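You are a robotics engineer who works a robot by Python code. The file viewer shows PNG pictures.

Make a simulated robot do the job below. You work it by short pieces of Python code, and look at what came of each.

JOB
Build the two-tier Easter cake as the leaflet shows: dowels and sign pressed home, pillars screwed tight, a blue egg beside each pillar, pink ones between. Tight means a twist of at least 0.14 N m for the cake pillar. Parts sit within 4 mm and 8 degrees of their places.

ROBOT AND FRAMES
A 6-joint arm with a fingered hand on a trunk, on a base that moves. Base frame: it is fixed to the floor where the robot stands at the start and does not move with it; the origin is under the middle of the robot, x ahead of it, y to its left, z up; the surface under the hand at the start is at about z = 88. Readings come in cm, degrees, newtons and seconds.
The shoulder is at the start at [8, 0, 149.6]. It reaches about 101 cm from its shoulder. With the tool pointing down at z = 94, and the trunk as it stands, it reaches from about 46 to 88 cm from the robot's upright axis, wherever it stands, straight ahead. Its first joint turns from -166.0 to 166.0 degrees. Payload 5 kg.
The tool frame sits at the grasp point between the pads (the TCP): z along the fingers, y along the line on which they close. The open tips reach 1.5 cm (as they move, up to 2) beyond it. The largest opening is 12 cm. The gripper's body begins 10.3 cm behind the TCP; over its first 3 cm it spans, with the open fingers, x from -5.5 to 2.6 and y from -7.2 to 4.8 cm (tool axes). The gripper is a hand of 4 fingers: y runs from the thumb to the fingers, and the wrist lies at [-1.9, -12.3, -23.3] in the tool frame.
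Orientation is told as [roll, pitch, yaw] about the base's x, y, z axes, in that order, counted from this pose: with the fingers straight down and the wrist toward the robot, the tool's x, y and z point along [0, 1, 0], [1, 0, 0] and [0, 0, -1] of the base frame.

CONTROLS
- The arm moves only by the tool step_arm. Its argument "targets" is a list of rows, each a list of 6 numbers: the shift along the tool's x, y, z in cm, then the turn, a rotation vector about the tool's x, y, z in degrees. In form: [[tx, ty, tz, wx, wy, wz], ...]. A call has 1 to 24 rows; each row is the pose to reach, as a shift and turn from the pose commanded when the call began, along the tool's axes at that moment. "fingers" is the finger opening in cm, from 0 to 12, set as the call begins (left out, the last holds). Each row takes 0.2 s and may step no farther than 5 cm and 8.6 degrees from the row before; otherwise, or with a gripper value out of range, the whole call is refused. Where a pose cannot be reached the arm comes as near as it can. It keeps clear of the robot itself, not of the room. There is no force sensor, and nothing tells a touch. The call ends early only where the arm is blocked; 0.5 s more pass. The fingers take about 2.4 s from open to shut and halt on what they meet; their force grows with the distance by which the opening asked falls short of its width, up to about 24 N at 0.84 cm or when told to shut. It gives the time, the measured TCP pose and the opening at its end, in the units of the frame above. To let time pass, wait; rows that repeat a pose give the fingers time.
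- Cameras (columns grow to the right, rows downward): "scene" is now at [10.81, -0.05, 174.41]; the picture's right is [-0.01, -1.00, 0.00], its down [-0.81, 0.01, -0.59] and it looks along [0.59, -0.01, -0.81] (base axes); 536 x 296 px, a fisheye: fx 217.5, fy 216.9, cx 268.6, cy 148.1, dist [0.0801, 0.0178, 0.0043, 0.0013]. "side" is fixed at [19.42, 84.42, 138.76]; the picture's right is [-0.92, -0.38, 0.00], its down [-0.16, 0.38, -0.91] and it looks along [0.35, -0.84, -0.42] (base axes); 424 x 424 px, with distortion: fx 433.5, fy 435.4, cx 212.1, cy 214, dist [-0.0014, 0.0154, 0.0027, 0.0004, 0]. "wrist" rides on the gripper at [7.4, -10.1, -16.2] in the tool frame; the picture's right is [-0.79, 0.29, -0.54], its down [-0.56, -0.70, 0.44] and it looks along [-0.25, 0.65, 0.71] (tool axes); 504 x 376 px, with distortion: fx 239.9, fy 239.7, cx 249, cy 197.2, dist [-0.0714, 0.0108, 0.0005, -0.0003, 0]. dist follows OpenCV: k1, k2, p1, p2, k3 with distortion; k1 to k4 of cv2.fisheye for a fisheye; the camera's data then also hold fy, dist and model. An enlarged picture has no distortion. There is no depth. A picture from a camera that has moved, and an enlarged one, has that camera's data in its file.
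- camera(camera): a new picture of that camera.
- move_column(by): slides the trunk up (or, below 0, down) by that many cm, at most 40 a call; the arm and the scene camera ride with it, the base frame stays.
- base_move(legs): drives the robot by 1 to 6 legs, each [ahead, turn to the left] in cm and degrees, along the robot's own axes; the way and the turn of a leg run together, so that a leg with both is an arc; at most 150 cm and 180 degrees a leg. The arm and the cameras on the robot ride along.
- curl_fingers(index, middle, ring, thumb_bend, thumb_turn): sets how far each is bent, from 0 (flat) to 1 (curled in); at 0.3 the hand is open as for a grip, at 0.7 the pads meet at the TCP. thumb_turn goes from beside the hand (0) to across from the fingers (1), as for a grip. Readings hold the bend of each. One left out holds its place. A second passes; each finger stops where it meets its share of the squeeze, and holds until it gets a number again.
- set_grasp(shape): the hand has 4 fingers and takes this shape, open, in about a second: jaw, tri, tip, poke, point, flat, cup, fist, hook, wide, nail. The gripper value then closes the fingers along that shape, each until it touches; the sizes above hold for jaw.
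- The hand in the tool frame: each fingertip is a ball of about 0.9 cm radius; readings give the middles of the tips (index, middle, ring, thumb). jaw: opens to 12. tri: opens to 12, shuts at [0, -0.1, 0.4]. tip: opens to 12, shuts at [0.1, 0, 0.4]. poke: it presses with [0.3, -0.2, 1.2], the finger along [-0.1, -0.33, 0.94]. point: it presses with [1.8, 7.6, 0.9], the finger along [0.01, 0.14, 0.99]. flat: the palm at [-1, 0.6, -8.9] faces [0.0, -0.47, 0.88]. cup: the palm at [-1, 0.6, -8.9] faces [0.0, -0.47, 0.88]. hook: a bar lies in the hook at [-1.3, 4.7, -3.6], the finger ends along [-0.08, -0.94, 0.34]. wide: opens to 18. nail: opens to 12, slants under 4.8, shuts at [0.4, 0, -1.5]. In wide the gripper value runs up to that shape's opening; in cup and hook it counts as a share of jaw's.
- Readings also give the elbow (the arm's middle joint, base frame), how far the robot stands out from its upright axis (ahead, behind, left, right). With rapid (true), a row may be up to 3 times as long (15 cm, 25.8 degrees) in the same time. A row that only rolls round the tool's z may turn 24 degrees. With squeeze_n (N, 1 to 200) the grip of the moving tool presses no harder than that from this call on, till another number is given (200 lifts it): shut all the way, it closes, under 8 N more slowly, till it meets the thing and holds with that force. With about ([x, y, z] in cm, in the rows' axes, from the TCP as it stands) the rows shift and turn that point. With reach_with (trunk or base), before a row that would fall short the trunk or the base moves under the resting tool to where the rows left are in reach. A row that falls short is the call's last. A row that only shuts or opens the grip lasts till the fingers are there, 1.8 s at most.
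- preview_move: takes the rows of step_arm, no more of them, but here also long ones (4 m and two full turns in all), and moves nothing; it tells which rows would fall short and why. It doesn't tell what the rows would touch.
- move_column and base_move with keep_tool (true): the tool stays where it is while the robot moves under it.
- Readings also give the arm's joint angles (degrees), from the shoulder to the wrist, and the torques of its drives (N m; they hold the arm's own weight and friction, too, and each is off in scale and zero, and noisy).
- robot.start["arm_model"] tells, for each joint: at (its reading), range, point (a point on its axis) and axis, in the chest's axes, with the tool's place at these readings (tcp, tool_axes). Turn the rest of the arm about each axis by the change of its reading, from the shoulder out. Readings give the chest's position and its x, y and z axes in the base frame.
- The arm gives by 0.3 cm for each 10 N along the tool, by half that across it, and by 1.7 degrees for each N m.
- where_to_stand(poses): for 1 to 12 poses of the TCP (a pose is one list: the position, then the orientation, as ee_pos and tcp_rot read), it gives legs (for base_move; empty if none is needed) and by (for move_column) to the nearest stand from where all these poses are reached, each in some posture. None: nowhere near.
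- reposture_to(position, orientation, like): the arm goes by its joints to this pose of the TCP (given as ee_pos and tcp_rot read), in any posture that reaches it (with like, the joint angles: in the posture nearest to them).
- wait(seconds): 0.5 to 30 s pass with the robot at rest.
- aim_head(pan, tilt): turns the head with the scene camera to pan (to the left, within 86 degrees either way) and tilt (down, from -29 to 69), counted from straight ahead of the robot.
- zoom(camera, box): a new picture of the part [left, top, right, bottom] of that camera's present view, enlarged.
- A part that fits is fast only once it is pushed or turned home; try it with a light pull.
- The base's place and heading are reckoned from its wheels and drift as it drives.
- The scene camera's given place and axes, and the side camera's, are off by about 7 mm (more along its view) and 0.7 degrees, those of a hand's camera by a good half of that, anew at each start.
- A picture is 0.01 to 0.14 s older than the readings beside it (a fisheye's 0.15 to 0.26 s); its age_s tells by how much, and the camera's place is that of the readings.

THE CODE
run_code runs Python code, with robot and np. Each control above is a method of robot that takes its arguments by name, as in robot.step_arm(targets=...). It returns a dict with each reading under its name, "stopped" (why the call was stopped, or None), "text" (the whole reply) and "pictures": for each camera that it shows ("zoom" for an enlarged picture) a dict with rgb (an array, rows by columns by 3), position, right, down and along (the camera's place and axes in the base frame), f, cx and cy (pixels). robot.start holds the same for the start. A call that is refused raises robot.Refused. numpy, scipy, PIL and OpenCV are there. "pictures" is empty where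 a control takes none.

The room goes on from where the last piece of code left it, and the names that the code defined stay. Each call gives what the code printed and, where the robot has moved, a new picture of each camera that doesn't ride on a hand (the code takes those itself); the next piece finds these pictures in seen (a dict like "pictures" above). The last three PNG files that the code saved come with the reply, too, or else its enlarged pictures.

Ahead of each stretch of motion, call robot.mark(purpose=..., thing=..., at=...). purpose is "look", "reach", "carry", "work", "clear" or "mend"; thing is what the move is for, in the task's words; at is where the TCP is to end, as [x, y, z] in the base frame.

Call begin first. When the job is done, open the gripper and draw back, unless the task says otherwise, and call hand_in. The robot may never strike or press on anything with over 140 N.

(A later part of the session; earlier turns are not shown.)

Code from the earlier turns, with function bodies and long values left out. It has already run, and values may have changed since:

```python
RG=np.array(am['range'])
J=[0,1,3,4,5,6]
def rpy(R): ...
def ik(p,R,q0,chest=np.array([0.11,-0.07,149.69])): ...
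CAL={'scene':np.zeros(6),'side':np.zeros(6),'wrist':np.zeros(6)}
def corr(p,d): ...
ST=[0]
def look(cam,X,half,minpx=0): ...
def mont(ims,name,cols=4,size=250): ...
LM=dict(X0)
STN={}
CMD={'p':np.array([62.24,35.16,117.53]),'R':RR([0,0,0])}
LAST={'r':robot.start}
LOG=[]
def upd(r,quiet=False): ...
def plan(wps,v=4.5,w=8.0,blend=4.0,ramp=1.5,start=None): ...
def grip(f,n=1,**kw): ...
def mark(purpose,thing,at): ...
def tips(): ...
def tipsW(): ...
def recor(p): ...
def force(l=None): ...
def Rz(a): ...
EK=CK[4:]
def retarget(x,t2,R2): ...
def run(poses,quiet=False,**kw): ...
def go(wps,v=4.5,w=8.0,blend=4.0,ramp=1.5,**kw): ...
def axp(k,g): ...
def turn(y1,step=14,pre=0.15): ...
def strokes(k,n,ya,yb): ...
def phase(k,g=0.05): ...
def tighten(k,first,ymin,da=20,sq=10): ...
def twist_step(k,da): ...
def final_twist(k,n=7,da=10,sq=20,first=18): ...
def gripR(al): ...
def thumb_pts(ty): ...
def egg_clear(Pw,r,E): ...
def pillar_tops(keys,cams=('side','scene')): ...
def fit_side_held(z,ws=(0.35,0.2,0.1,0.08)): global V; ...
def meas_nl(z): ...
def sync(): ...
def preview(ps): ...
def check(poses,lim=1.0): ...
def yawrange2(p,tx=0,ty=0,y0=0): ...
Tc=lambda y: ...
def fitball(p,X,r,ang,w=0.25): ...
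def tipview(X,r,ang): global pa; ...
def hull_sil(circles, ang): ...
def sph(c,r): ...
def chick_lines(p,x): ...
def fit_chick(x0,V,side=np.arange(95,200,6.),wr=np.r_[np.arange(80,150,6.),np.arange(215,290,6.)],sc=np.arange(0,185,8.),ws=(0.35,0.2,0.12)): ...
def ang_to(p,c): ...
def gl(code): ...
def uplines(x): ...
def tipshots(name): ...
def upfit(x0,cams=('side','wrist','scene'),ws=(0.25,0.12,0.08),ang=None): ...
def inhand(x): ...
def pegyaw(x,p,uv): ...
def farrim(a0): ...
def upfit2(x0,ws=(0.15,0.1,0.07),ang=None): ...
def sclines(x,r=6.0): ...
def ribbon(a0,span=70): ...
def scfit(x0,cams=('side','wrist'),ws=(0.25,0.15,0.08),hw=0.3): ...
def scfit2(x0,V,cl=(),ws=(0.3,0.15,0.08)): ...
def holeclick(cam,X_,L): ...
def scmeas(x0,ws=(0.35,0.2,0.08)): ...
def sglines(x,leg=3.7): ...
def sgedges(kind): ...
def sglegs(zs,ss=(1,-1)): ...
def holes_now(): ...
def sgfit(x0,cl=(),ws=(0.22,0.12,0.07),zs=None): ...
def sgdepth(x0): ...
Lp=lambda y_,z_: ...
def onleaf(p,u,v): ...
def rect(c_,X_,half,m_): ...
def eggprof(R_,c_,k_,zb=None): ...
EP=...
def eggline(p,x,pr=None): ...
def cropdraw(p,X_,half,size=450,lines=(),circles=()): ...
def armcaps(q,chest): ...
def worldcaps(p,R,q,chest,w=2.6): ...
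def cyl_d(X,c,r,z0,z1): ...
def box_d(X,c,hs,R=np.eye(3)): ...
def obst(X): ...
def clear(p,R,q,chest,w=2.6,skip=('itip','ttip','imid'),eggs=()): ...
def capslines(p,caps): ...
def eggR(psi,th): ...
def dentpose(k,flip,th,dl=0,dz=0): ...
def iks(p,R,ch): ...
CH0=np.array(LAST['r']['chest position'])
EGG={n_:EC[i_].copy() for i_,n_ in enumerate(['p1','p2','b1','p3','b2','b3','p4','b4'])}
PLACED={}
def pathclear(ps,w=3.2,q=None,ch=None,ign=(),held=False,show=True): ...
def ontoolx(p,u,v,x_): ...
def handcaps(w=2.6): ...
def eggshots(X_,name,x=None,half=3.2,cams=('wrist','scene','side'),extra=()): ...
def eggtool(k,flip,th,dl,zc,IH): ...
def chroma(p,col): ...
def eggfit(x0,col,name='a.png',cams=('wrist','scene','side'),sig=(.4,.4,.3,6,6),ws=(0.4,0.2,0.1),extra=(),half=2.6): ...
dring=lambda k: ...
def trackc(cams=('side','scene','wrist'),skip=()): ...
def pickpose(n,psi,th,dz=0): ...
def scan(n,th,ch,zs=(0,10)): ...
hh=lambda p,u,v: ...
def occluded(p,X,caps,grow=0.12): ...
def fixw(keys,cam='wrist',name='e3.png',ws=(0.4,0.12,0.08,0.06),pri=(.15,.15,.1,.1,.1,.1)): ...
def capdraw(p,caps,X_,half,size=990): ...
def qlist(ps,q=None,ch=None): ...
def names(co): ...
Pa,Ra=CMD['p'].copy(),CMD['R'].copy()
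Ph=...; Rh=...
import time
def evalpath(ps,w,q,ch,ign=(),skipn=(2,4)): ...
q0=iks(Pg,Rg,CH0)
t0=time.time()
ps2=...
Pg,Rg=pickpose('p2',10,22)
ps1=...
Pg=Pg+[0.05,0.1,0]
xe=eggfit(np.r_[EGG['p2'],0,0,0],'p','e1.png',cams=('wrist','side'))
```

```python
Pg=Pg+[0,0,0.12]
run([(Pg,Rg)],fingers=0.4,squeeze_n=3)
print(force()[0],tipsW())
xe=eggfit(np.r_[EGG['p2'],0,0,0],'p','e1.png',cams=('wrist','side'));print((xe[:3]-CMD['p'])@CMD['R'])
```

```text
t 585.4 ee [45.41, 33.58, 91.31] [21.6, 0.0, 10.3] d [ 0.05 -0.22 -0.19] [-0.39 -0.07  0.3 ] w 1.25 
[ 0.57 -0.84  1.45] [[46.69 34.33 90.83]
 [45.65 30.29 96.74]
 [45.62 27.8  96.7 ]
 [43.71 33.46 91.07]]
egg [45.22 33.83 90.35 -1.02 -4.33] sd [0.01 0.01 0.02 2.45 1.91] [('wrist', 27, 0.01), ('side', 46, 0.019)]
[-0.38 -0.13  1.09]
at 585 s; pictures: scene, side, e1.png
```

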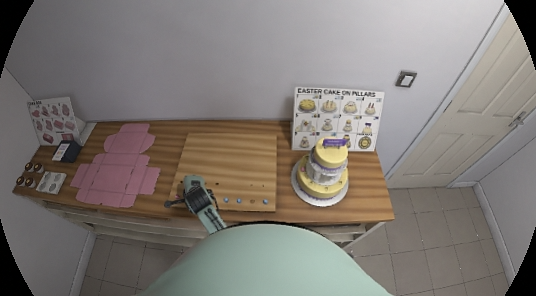

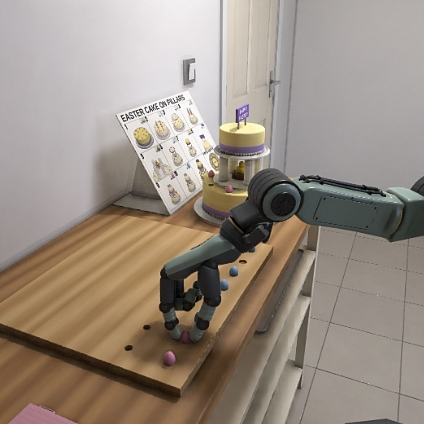

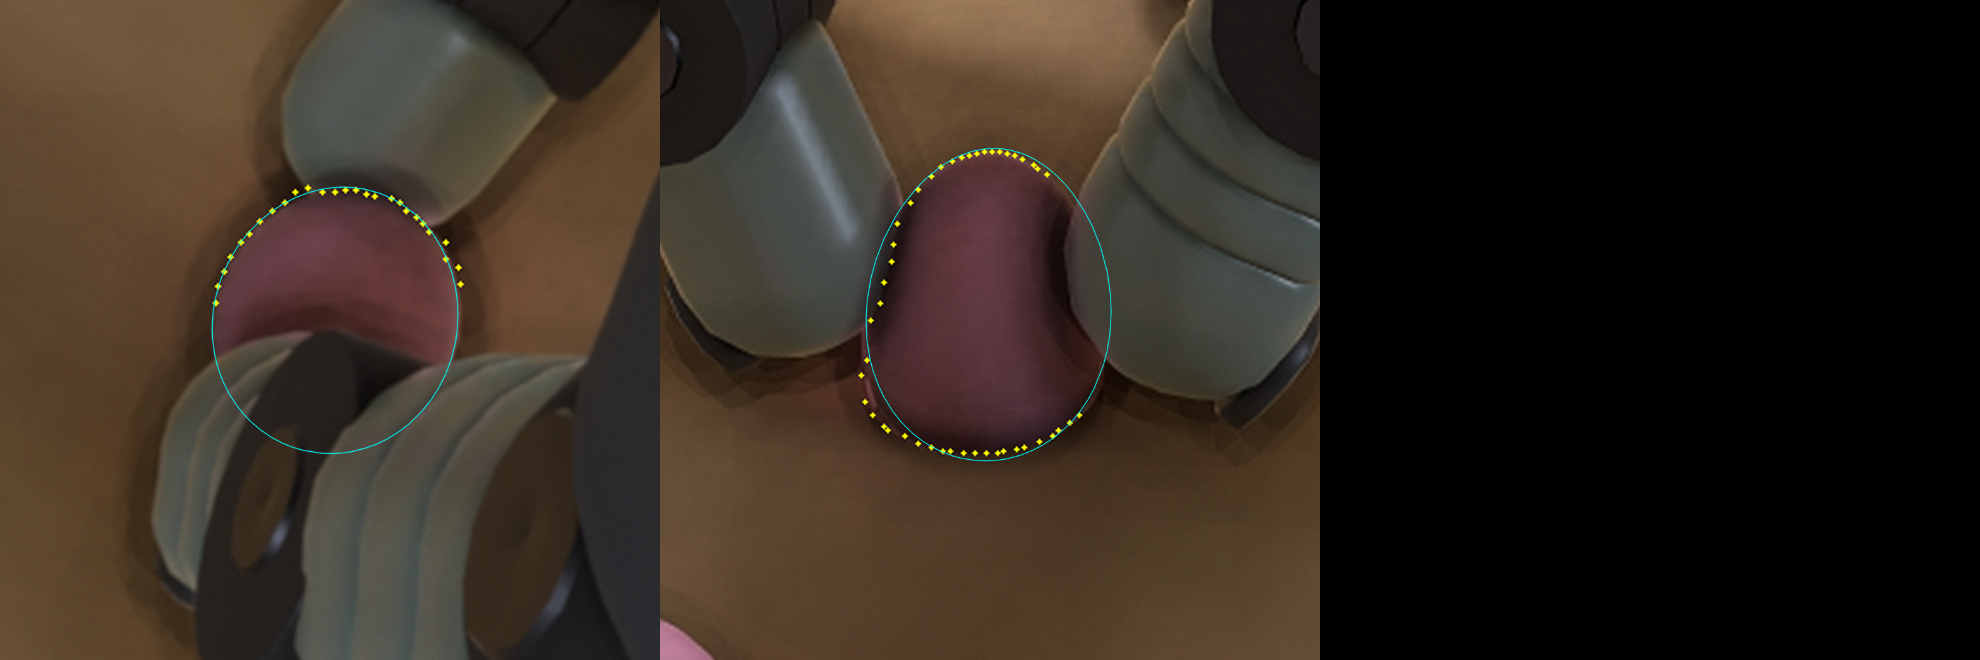

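```python
IHe=(EGG['p2']+[-0.05,0,0]-CMD['p'])@CMD['R']; e0=EGG.pop('p2')
Ph,Rh=eggtool('E_r',1,22,0,1.9,IHe)
mark('carry','pink egg',Ph)
r=robot.move_column(by=8);CMD['p']=CMD['p']+[0,0,8];upd(r);print(r['chest position'])
d=sync()
xe=eggfit(np.r_[CMD['p']+CMD['R']@IHe,0,0,0],'p','e1.png',cams=('wrist','side'));print(IHe,(xe[:3]-CMD['p'])@CMD['R'])
ps2=plan([([51,9,100],eggR(15,22)),([40,-11,100],eggR(5,22)),([39,-26,100.5],eggR(-8,22)),([47,-37,102],eggR(-5,22)),(Ph+[-1.5,-3.0,1.5],Rh,3),(Ph,Rh,1.2)],blend=6)
pathclear(ps2,1.3);check(ps2);print('ok')
```

```text
t 586.9 ee [45.41, 33.7, 99.4] [21.6, 0.0, 10.3] d [ 0.05 -0.1  -0.1 ] [-0.39 -0.07  0.3 ] w 1.2 
[0.09, 0.01, 155.65]
commanded minus reading [-0.02 -0.1   0.  ]
egg [45.07 33.89 98.15  4.5  -5.59] sd [0.01 0.02 0.01 1.91 1.47] [('wrist', 20, 0.007), ('side', 44, 0.003)]
[-0.46 -0.09  1.2 ] [-0.38 -0.27  1.3 ]
rows 24 joint margin 17.5 wrist dist 29.9 clear [((1.86, 'iprox', 'uplate'), 23), ((2.04, 'iprox', 'uplate'), 22), ((2.22, 'ttip', 'cake'), 21)]
ok
at 587 s; pictures: scene, side, e1.png
```

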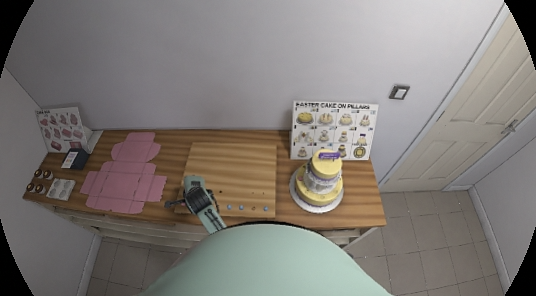

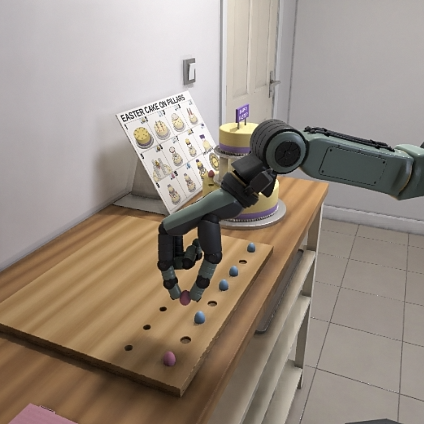

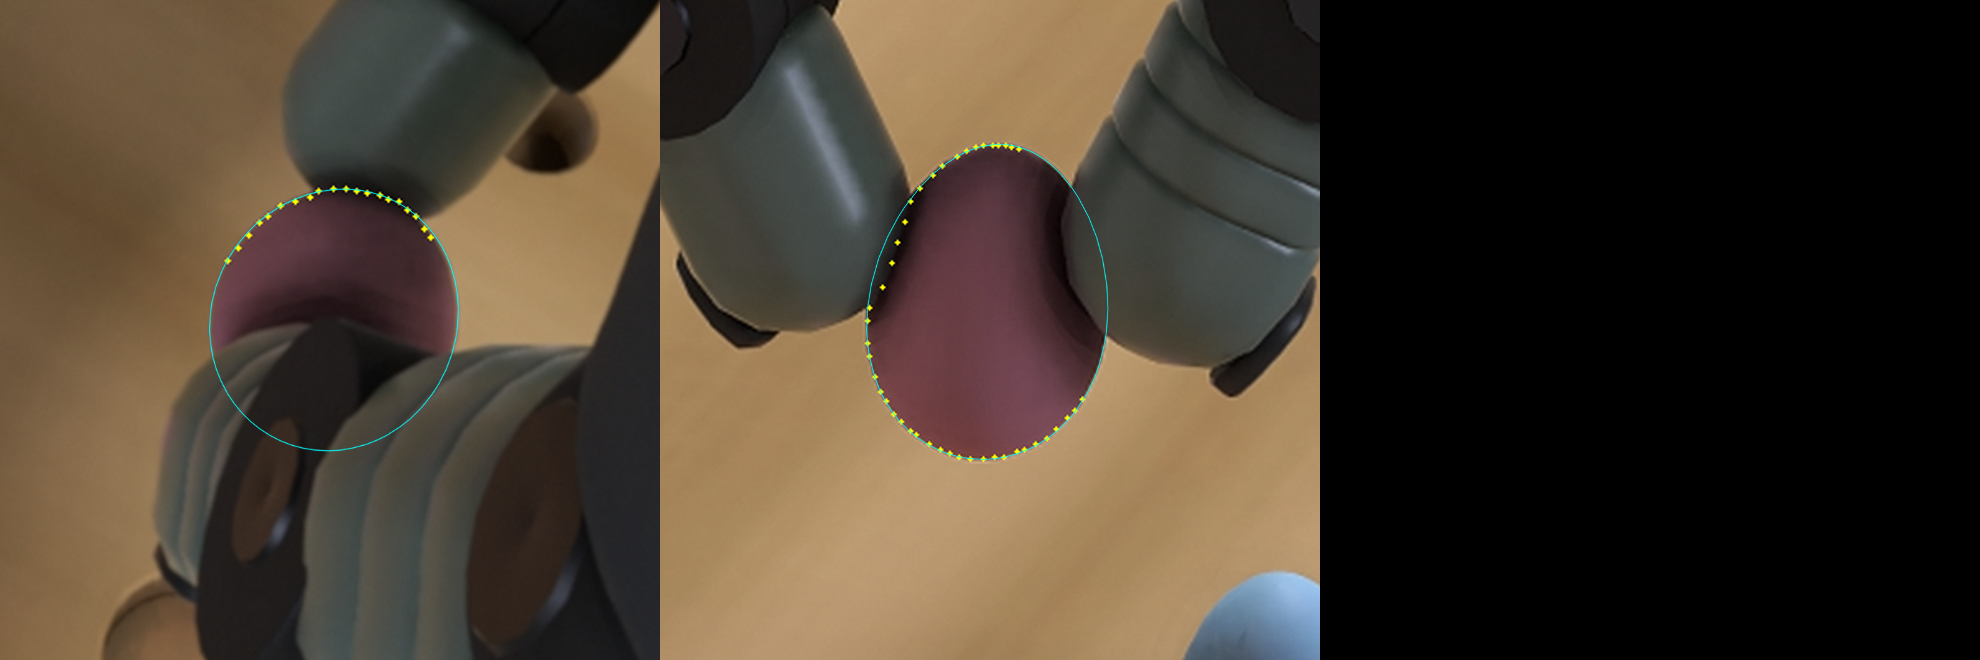

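```python
CMD['p']=CMD['p']+[0.03,-0.1,-0.05]
xa=xe.copy();xa[3]*=0.4
dpsi=rpy(Rh)[2]-rpy(CMD['R'])[2]
Ph,Rh=retarget(xa,LM['E_r']+[0,0,1.9],Rz(dpsi));print(Ph,rpy(Rh))
ps2=plan([([51,9,100],eggR(15,22)),([40,-11,100],eggR(5,22)),([39,-26,100.5],eggR(-8,22)),([47,-37,102],Rz(-4)@Rh),(Ph+[-1.5,-3.0,1.5],Rh,2.5),(Ph,Rh,1.2)],v=4,blend=6)
pathclear(ps2,1.3);run(check(ps2))
print(force()[0])
trackc(cams=('side','scene'))
fixw(['E_r'],ws=(0.4,0.12,0.08),pri=(.2,.2,.15,.07,.07,.07))
xe=eggfit(np.r_[LM['E_r']+[0,0,1.9],0,0,0],'p','e1.png',extra=dring('E_r'));print(xe[:3]-LM['E_r'])
```

```text
[ 55.84 -31.61  99.69] [21.2   5.81 -0.66]
rows 26 joint margin 17.2 wrist dist 29.9 clear [((1.93, 'tprox', 'uplate'), 25), ((2.12, 'itip', 'cake'), 23), ((2.17, 'tprox', 'uplate'), 24)]
t 592.1 ee [55.44, -32.89, 100.46] [21.0, 5.8, -0.5] d [ 0.21 -0.05  0.16] [-0.2  -0.01  0.18] w 0.91 
t 592.9 ee [55.89, -31.6, 99.92] [21.0, 5.7, -0.6] d [0.05 0.01 0.23] [-0.2  -0.11  0.08] w 0.91 
[ 0.2  -0.37 -0.32]
cake [ 55.52 -22.58   0.74] change [-0.01 -0.01  0.03] n {'side': 3, 'scene': 4} maxres 0.015
station [-0.39 -0.15 -0.01  0.01 -0.02  0.01] [('E_r', 21)] 0.028226352065891556
egg [ 55.61 -30.98  98.48   1.05  -3.05] sd [0.12 0.01 0.28 4.04 4.71] [('wrist', 26, 0.004), ('scene', 0, None), ('side', 0, None)]
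[0.19 0.41 1.96]
at 593 s; pictures: scene, side, e3.png, e1.png
```

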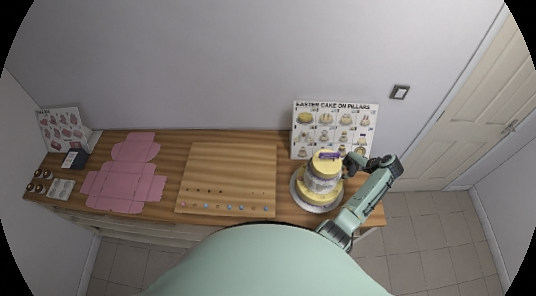

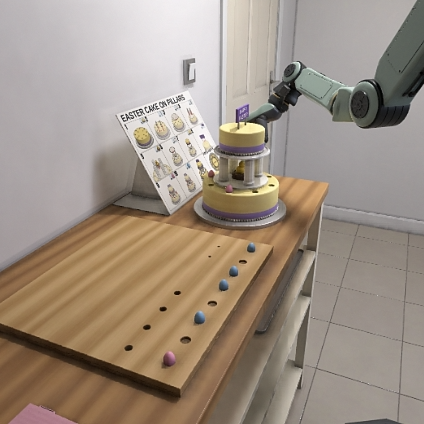

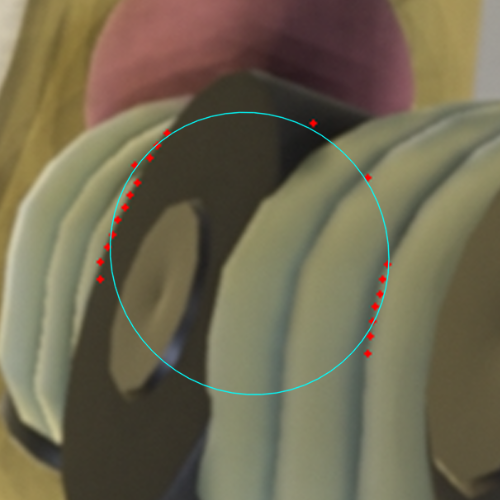

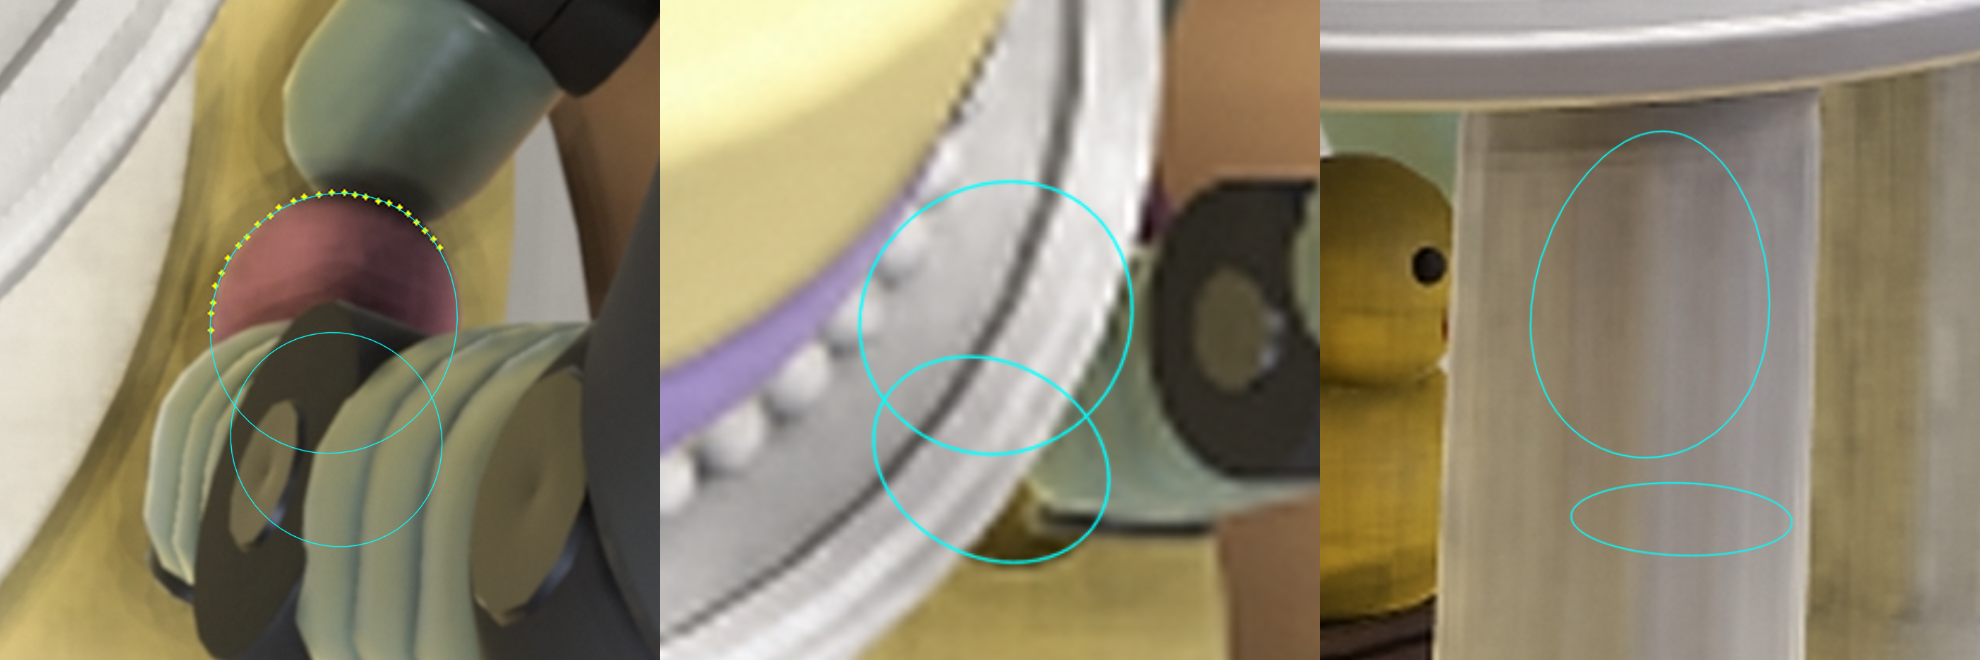

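```python
STN.pop(('wrist',ST[0]),None)
pw=recor(look('wrist',LM['E_r']+[0,0,1],10,12))
pc_=recor(look('scene',LM['E_r']+[0,0,2],7,12))
mont([cropdraw(pw,LM['E_r']+[0,0,1],10,990,sum([dring(k) for k in EK],[])),cropdraw(pc_,LM['E_r']+[0,0,2],7,990,sum([dring(k) for k in EK],[]))],'e2.png',2,990)
print(tips(),EP)
for l in LOG[-3:]: print(l[0])
```

```text
[[ 0.2   1.28  0.51]
 [-1.12 -0.42 -6.3 ]
 [-3.28 -0.69 -7.17]
 [ 0.15 -1.7   0.38]] [0.92 1.3  0.14]
586.9
592.1
592.9
at 593 s; pictures: e2.png
```

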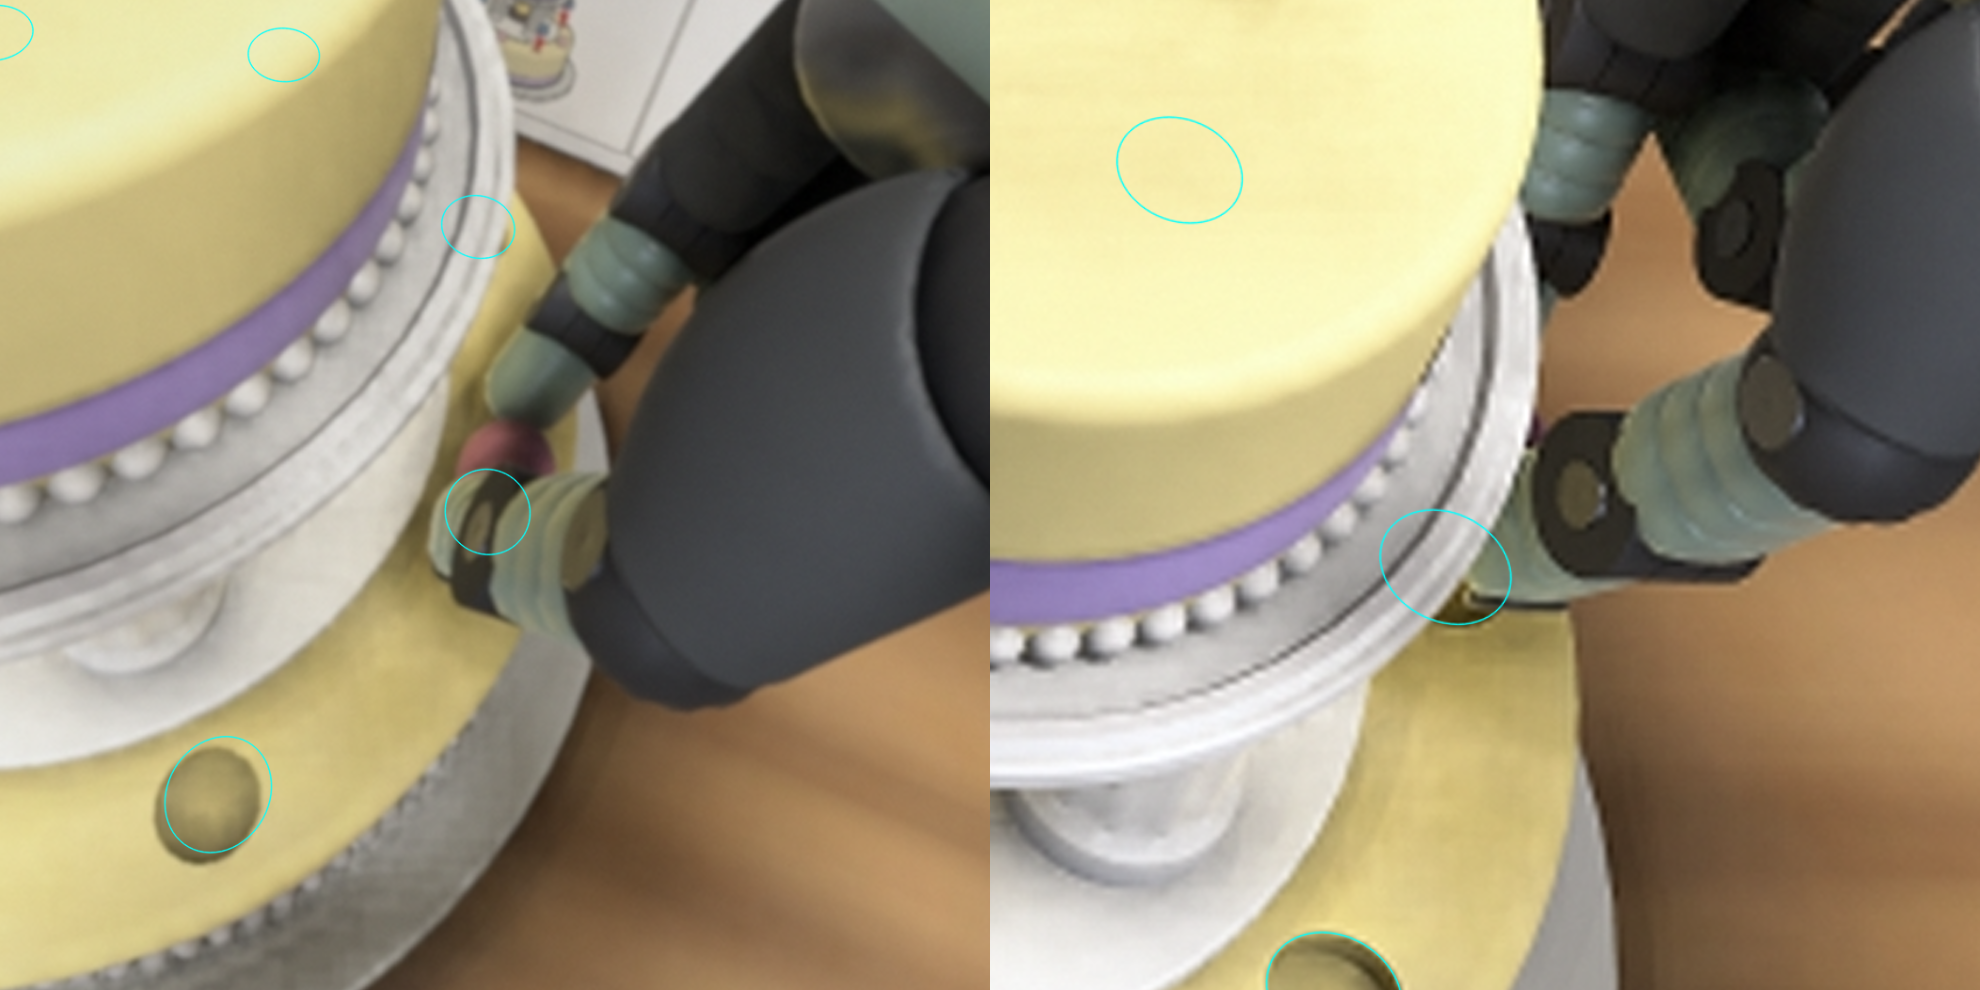

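```python
fixw(['E_nr','E_n'],ws=(0.4,0.12,0.08),pri=(.2,.2,.15,.07,.07,.07))
pw=look('wrist',LM['E_r'],2,30); off=recor(pw)['position']-corr(pw,CAL['wrist'])['position']; print('true hand minus reading',off)
u=np.linspace(-1,1,801);prof=np.c_[0.92*np.sqrt(1-u*u)*(1-0.14*u),1.3*u]
dist=lambda a,z:np.linalg.norm(prof-[a,z],axis=1).min()
from scipy.optimize import brentq
for z0 in (0.8,0.87,0.95):
    re=dist(1.635,z0);print(z0,re,brentq(lambda z:dist(1.49,z)-re,0.3,2.2))
T_=tipsW()+off;mid=(T_[0]+T_[3])/2;print(T_[[0,3]],mid-LM['E_r'])
xe=eggfit(np.r_[mid-[0,0,1.22],0,0,0],'p','e1.png',extra=dring('E_r'),sig=(.4,.4,.05,4,4));print(xe[:3]-LM['E_r'])
```

```text
station [ 0.14 -0.2   0.03  0.02 -0.01 -0.04] [('E_nr', 60), ('E_n', 60)] 0.004088904392522266
true hand minus reading [ 0.21 -0.06  0.11]
0.8 0.8839397962044176 1.1294706328403141
0.87 0.9088189567083138 1.1826287133672233
0.95 0.9390156919306195 1.244955938238008
[[ 57.33 -31.31  99.5 ]
 [ 54.38 -31.37  99.9 ]] [0.43 0.05 3.18]
egg [ 55.87 -31.48  98.48   0.88  -1.67] sd [0.03 0.01 0.05 3.35 4.72] [('wrist', 22, 0.006), ('scene', 0, None), ('side', 0, None)]
[ 0.45 -0.09  1.96]
at 593 s; pictures: e3.png, e1.png
```

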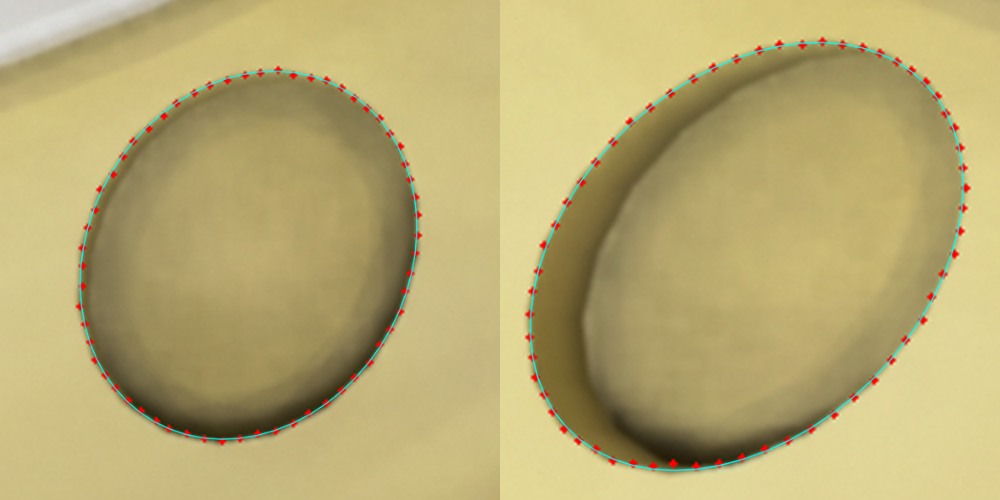

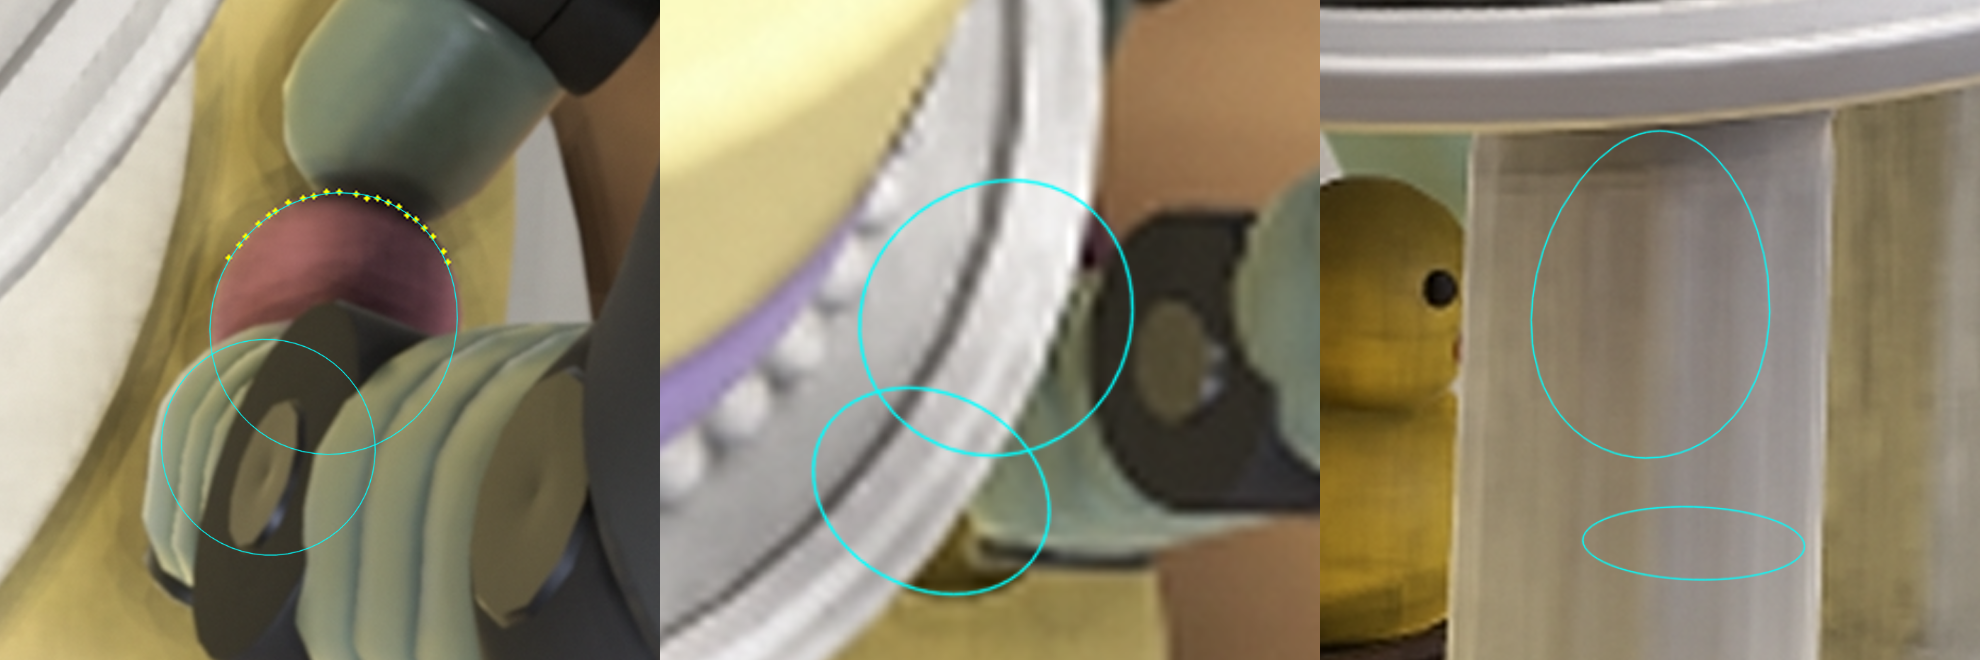

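```python
xa=np.r_[xe[:3],0,0,0]
P1,R1=retarget(xa,LM['E_r']+[-0.05,0.02,1.45],np.eye(3));P2,R2=retarget(xa,LM['E_r']+[-0.05,0.02,0.78],np.eye(3))
print(pathclear([(P2,R2)],1.0))
go([(P1,R1,0.5),(P2,R2,0.3)],blend=0.3)
print(force()[0],tips())
fixw(['E_nr','E_n'],ws=(0.4,0.12,0.08),pri=(.2,.2,.15,.07,.07,.07))
pw=look('wrist',LM['E_r'],2,30); off=recor(pw)['position']-corr(pw,CAL['wrist'])['position']; print('true hand minus reading',off)
T_=tipsW()+off;mid=(T_[0]+T_[3])/2;print(mid-LM['E_r'])
x2=eggfit(np.r_[mid-[0,0,1.22],0,0,0],'p','e1.png',extra=dring('E_r'),sig=(.4,.4,.05,4,4));print(x2[:3]-LM['E_r'])
```

```text
rows 1 joint margin 28.0 wrist dist 55.7 clear [((2.29, 'tmeta', 'uplate'), 0)]
(2.29, array([ 48.08,  26.31,   0.  ,  69.98,  35.54, -86.98, -38.25]))
t 594.3 ee [55.57, -31.57, 98.68] [21.0, 5.7, -0.5] d [ 0.22 -0.06  0.17] [-0.2  -0.11  0.18] w 0.91 
[ 0.18 -0.12 -0.6 ] [[ 0.2   1.28  0.51]
 [-1.12 -0.42 -6.3 ]
 [-3.28 -0.69 -7.17]
 [ 0.15 -1.7   0.38]]
station [ 0.05 -0.19  0.02  0.01 -0.01 -0.02] [('E_nr', 60), ('E_n', 60)] 0.004069563848718069
true hand minus reading [0.17 0.02 0.1 ]
[0.07 0.17 1.92]
egg [ 55.51 -31.39  97.23   0.34   0.19] sd [0.03 0.02 0.05 3.97 3.93] [('wrist', 22, 0.005), ('scene', 0, None), ('side', 0, None)]
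[ 0.08 -0.01  0.7 ]
at 594 s; pictures: scene, side, e3.png, e1.png
```

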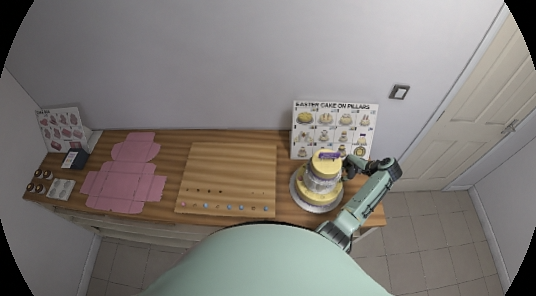

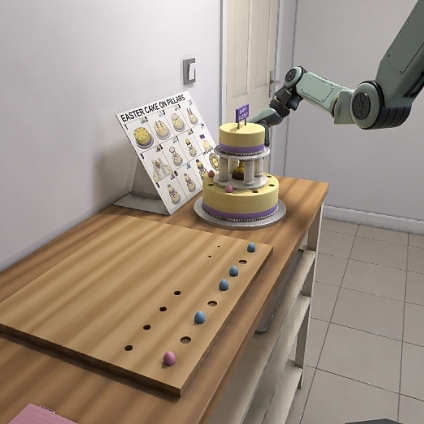

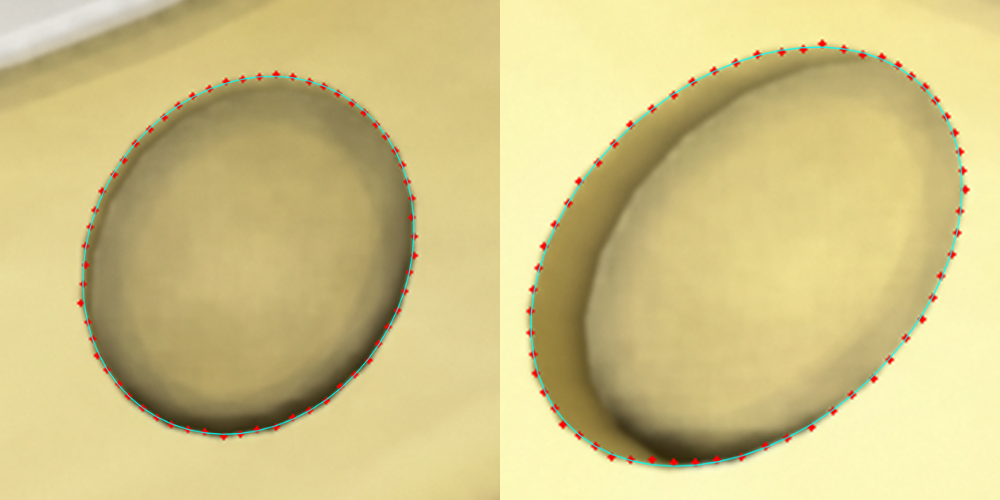

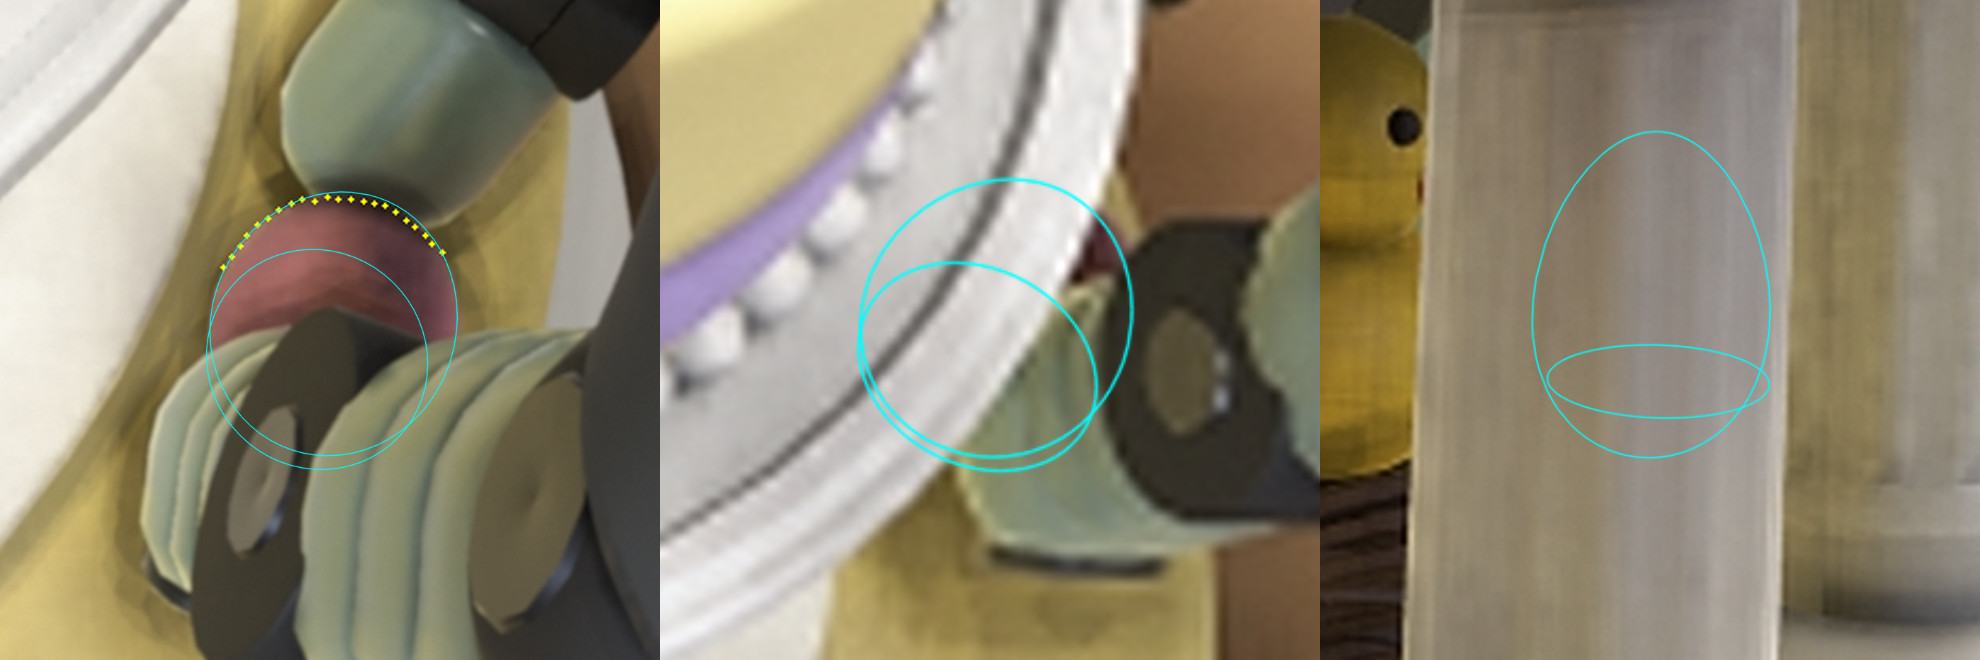

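```python
run([(CMD['p']+[-0.08,0,-0.22],CMD['R'])]);print(force()[0])
mark('clear','pink egg',CMD['p'])
grip(2.8)
fixw(['E_nr','E_n'],ws=(0.4,0.12,0.08),pri=(.2,.2,.15,.07,.07,.07))
x2=eggfit(np.r_[LM['E_r']+[0,0,0.56],0,0,0],'p','e1.png',extra=dring('E_r'),sig=(.4,.4,.05,6,6));print(x2[:3]-LM['E_r'])
```

```text
t 594.8 ee [55.49, -31.53, 98.51] [21.0, 5.7, -0.6] d [ 0.22 -0.02  0.22] [-0.2  -0.11  0.08] w 0.92 
[0.27 0.15 0.73]
t 596.3 ee [55.49, -31.55, 98.52] [21.0, 5.7, -0.6] d [ 0.22 -0.04  0.23] [-0.2  -0.11  0.08] w 2.67 
station [ 0.14 -0.04 -0.01  0.01 -0.01 -0.05] [('E_nr', 60), ('E_n', 60)] 0.004379205537790959
egg [ 55.41 -31.41  97.07  -2.16   0.67] sd [0.02 0.01 0.05 2.52 3.05] [('wrist', 36, 0.003), ('scene', 7, 0.019), ('side', 0, None)]
[-0.02 -0.02  0.54]
at 596 s; pictures: scene, side, e3.png, e1.png
```

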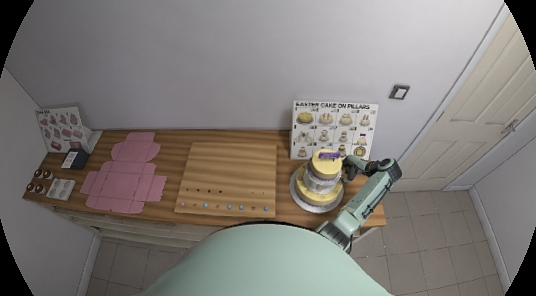

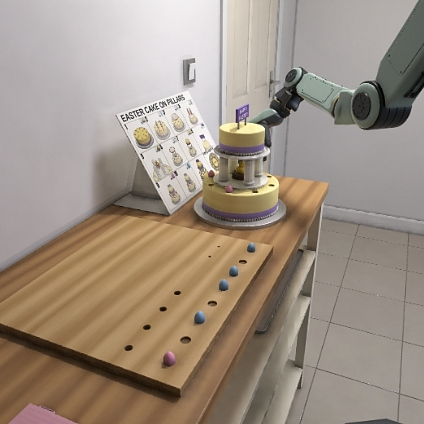

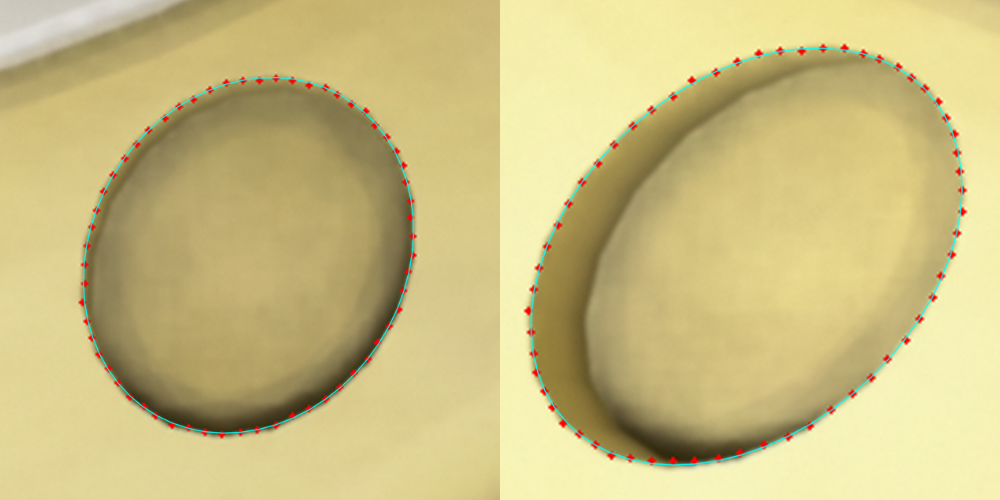

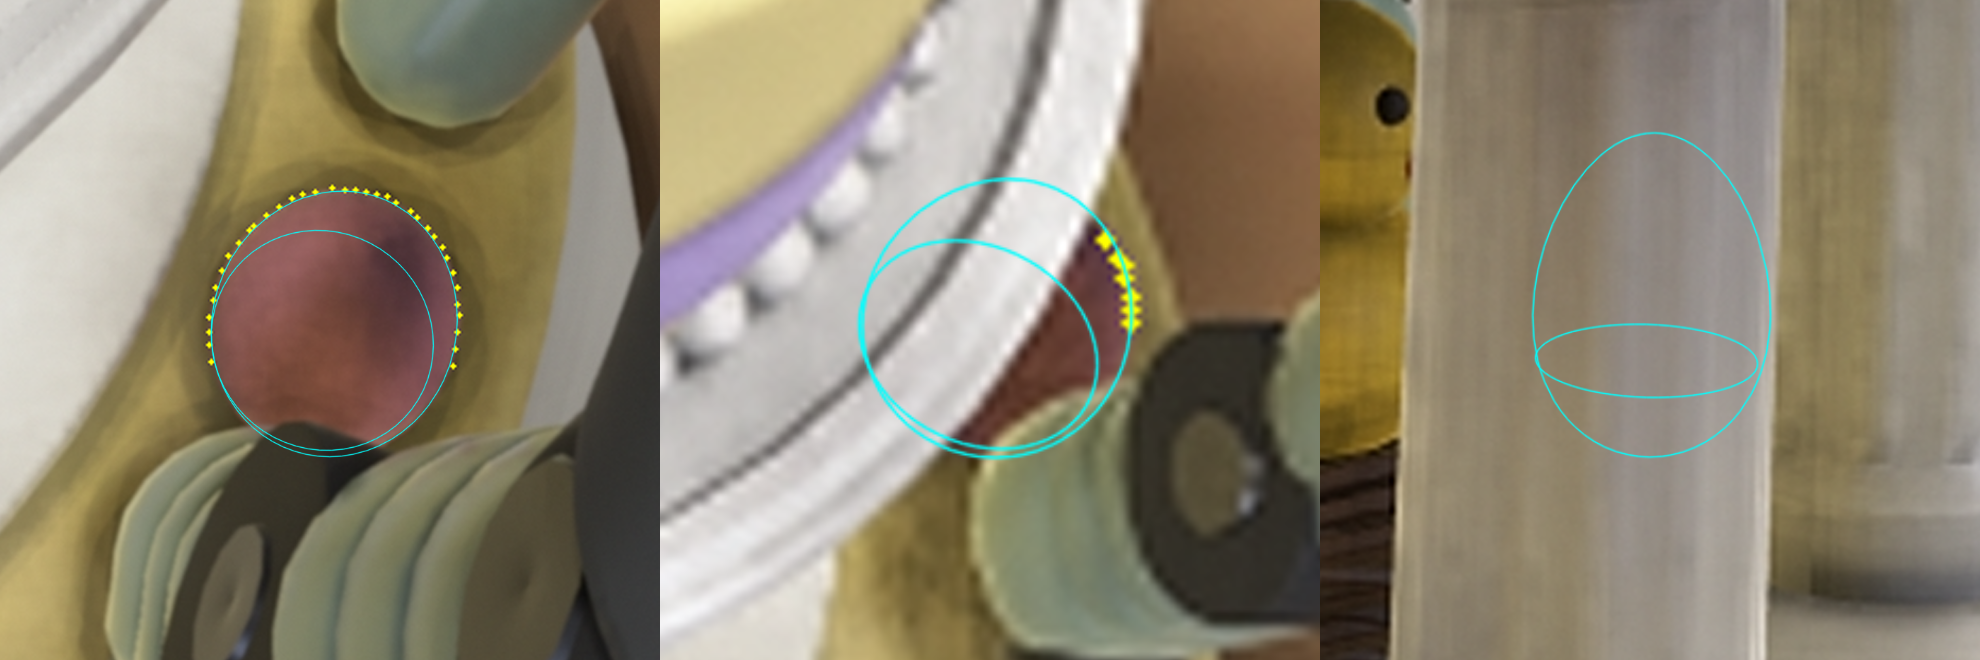

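```python
PLACED['E_r']=x2[:3].copy()
Pa,Ra=CMD['p'].copy(),CMD['R'].copy();IHp=np.array([-0.42,-0.15,1.25])
chn=np.array(LAST['r']['chest position'])
for psi_p,dl in [(-40,0),(-50,-10),(-55,-15),(-45,8)]:
    Pg,Rg=pickpose('p1',psi_p,22,0.1)
    Ph,Rh=eggtool('E_n',1,22,dl,1.9,IHp);pe=rpy(Rh)[2]
    ps2=plan([(Pg+[0,0,3.5],Rg,1.2),([50,2,100],eggR(pe+10,22)),(Ph+[-1.8,9,1.5],Rh),(Ph+[-1.5,3.0,1.0],Rh,2.5),(Ph,Rh,1.2)],v=4,blend=6,start=(Pg,Rg))
    print(psi_p,dl,pe,evalpath(ps2,1.3,iks(Pg,Rg,chn),chn,('p1',),(4,4)),clear(Ph-[0,0,1.2],Rh,iks(Ph,Rh,chn),chn,2.8),iks(Ph,Rh,chn).round(0))
Pg,Rg=pickpose('p1',-45,22,0.1)
ps1=plan([(Pa-Ra[:,2]*2.8,Ra,1.2),([47,-37,102.5],eggR(-5,22)),([39,-26,101],eggR(-8,22)),([40,-11,100.5],eggR(3,22)),([51,9,100],eggR(0,22)),(Pg+[0,0,5],Rg),(Pg+[0,0,0.1],Rg,1.2)],v=4.5,blend=6)
pathclear(ps1,3.0,ign=('E_r','p1'));check(ps1)
eggshots(PLACED['E_l'],'e0.png',cams=('side',))
```

```text
-40 0 -90.60484792459897 (23, np.float64(20.6), np.float64(26.8), (2.4, 'iprox', 'uplate')) (2.25, 'iprox', 'uplate') [ 20. -11.   0. 117. -29. -75.  78.]
-50 -10 -100.60484792459896 (23, np.float64(13.1), np.float64(29.0), (2.76, 'ttip', 'cake')) (2.03, 'tmeta', 'uplate') [ 15.  -8.   0. 115. -35. -83.  90.]
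-55 -15 -105.60484792459896 (23, np.float64(9.6), np.float64(30.2), (2.75, 'ttip', 'cake')) (1.7, 'tmeta', 'uplate') [ 14.  -7.   0. 113. -38. -87.  95.]
-45 8 -82.60484792459899 (23, np.float64(22.4), np.float64(25.3), (1.76, 'iprox', 'uplate')) (1.78, 'iprox', 'uplate') [ 24. -12.   0. 118. -23. -70.  67.]
rows 27 joint margin 17.2 wrist dist 28.1 clear [((1.86, 'ttip', 'tray'), 24), ((2.02, 'ttip', 'table'), 26), ((2.41, 'ttip', 'table'), 25)]
at 596 s; pictures: scene, side, e0.png
```

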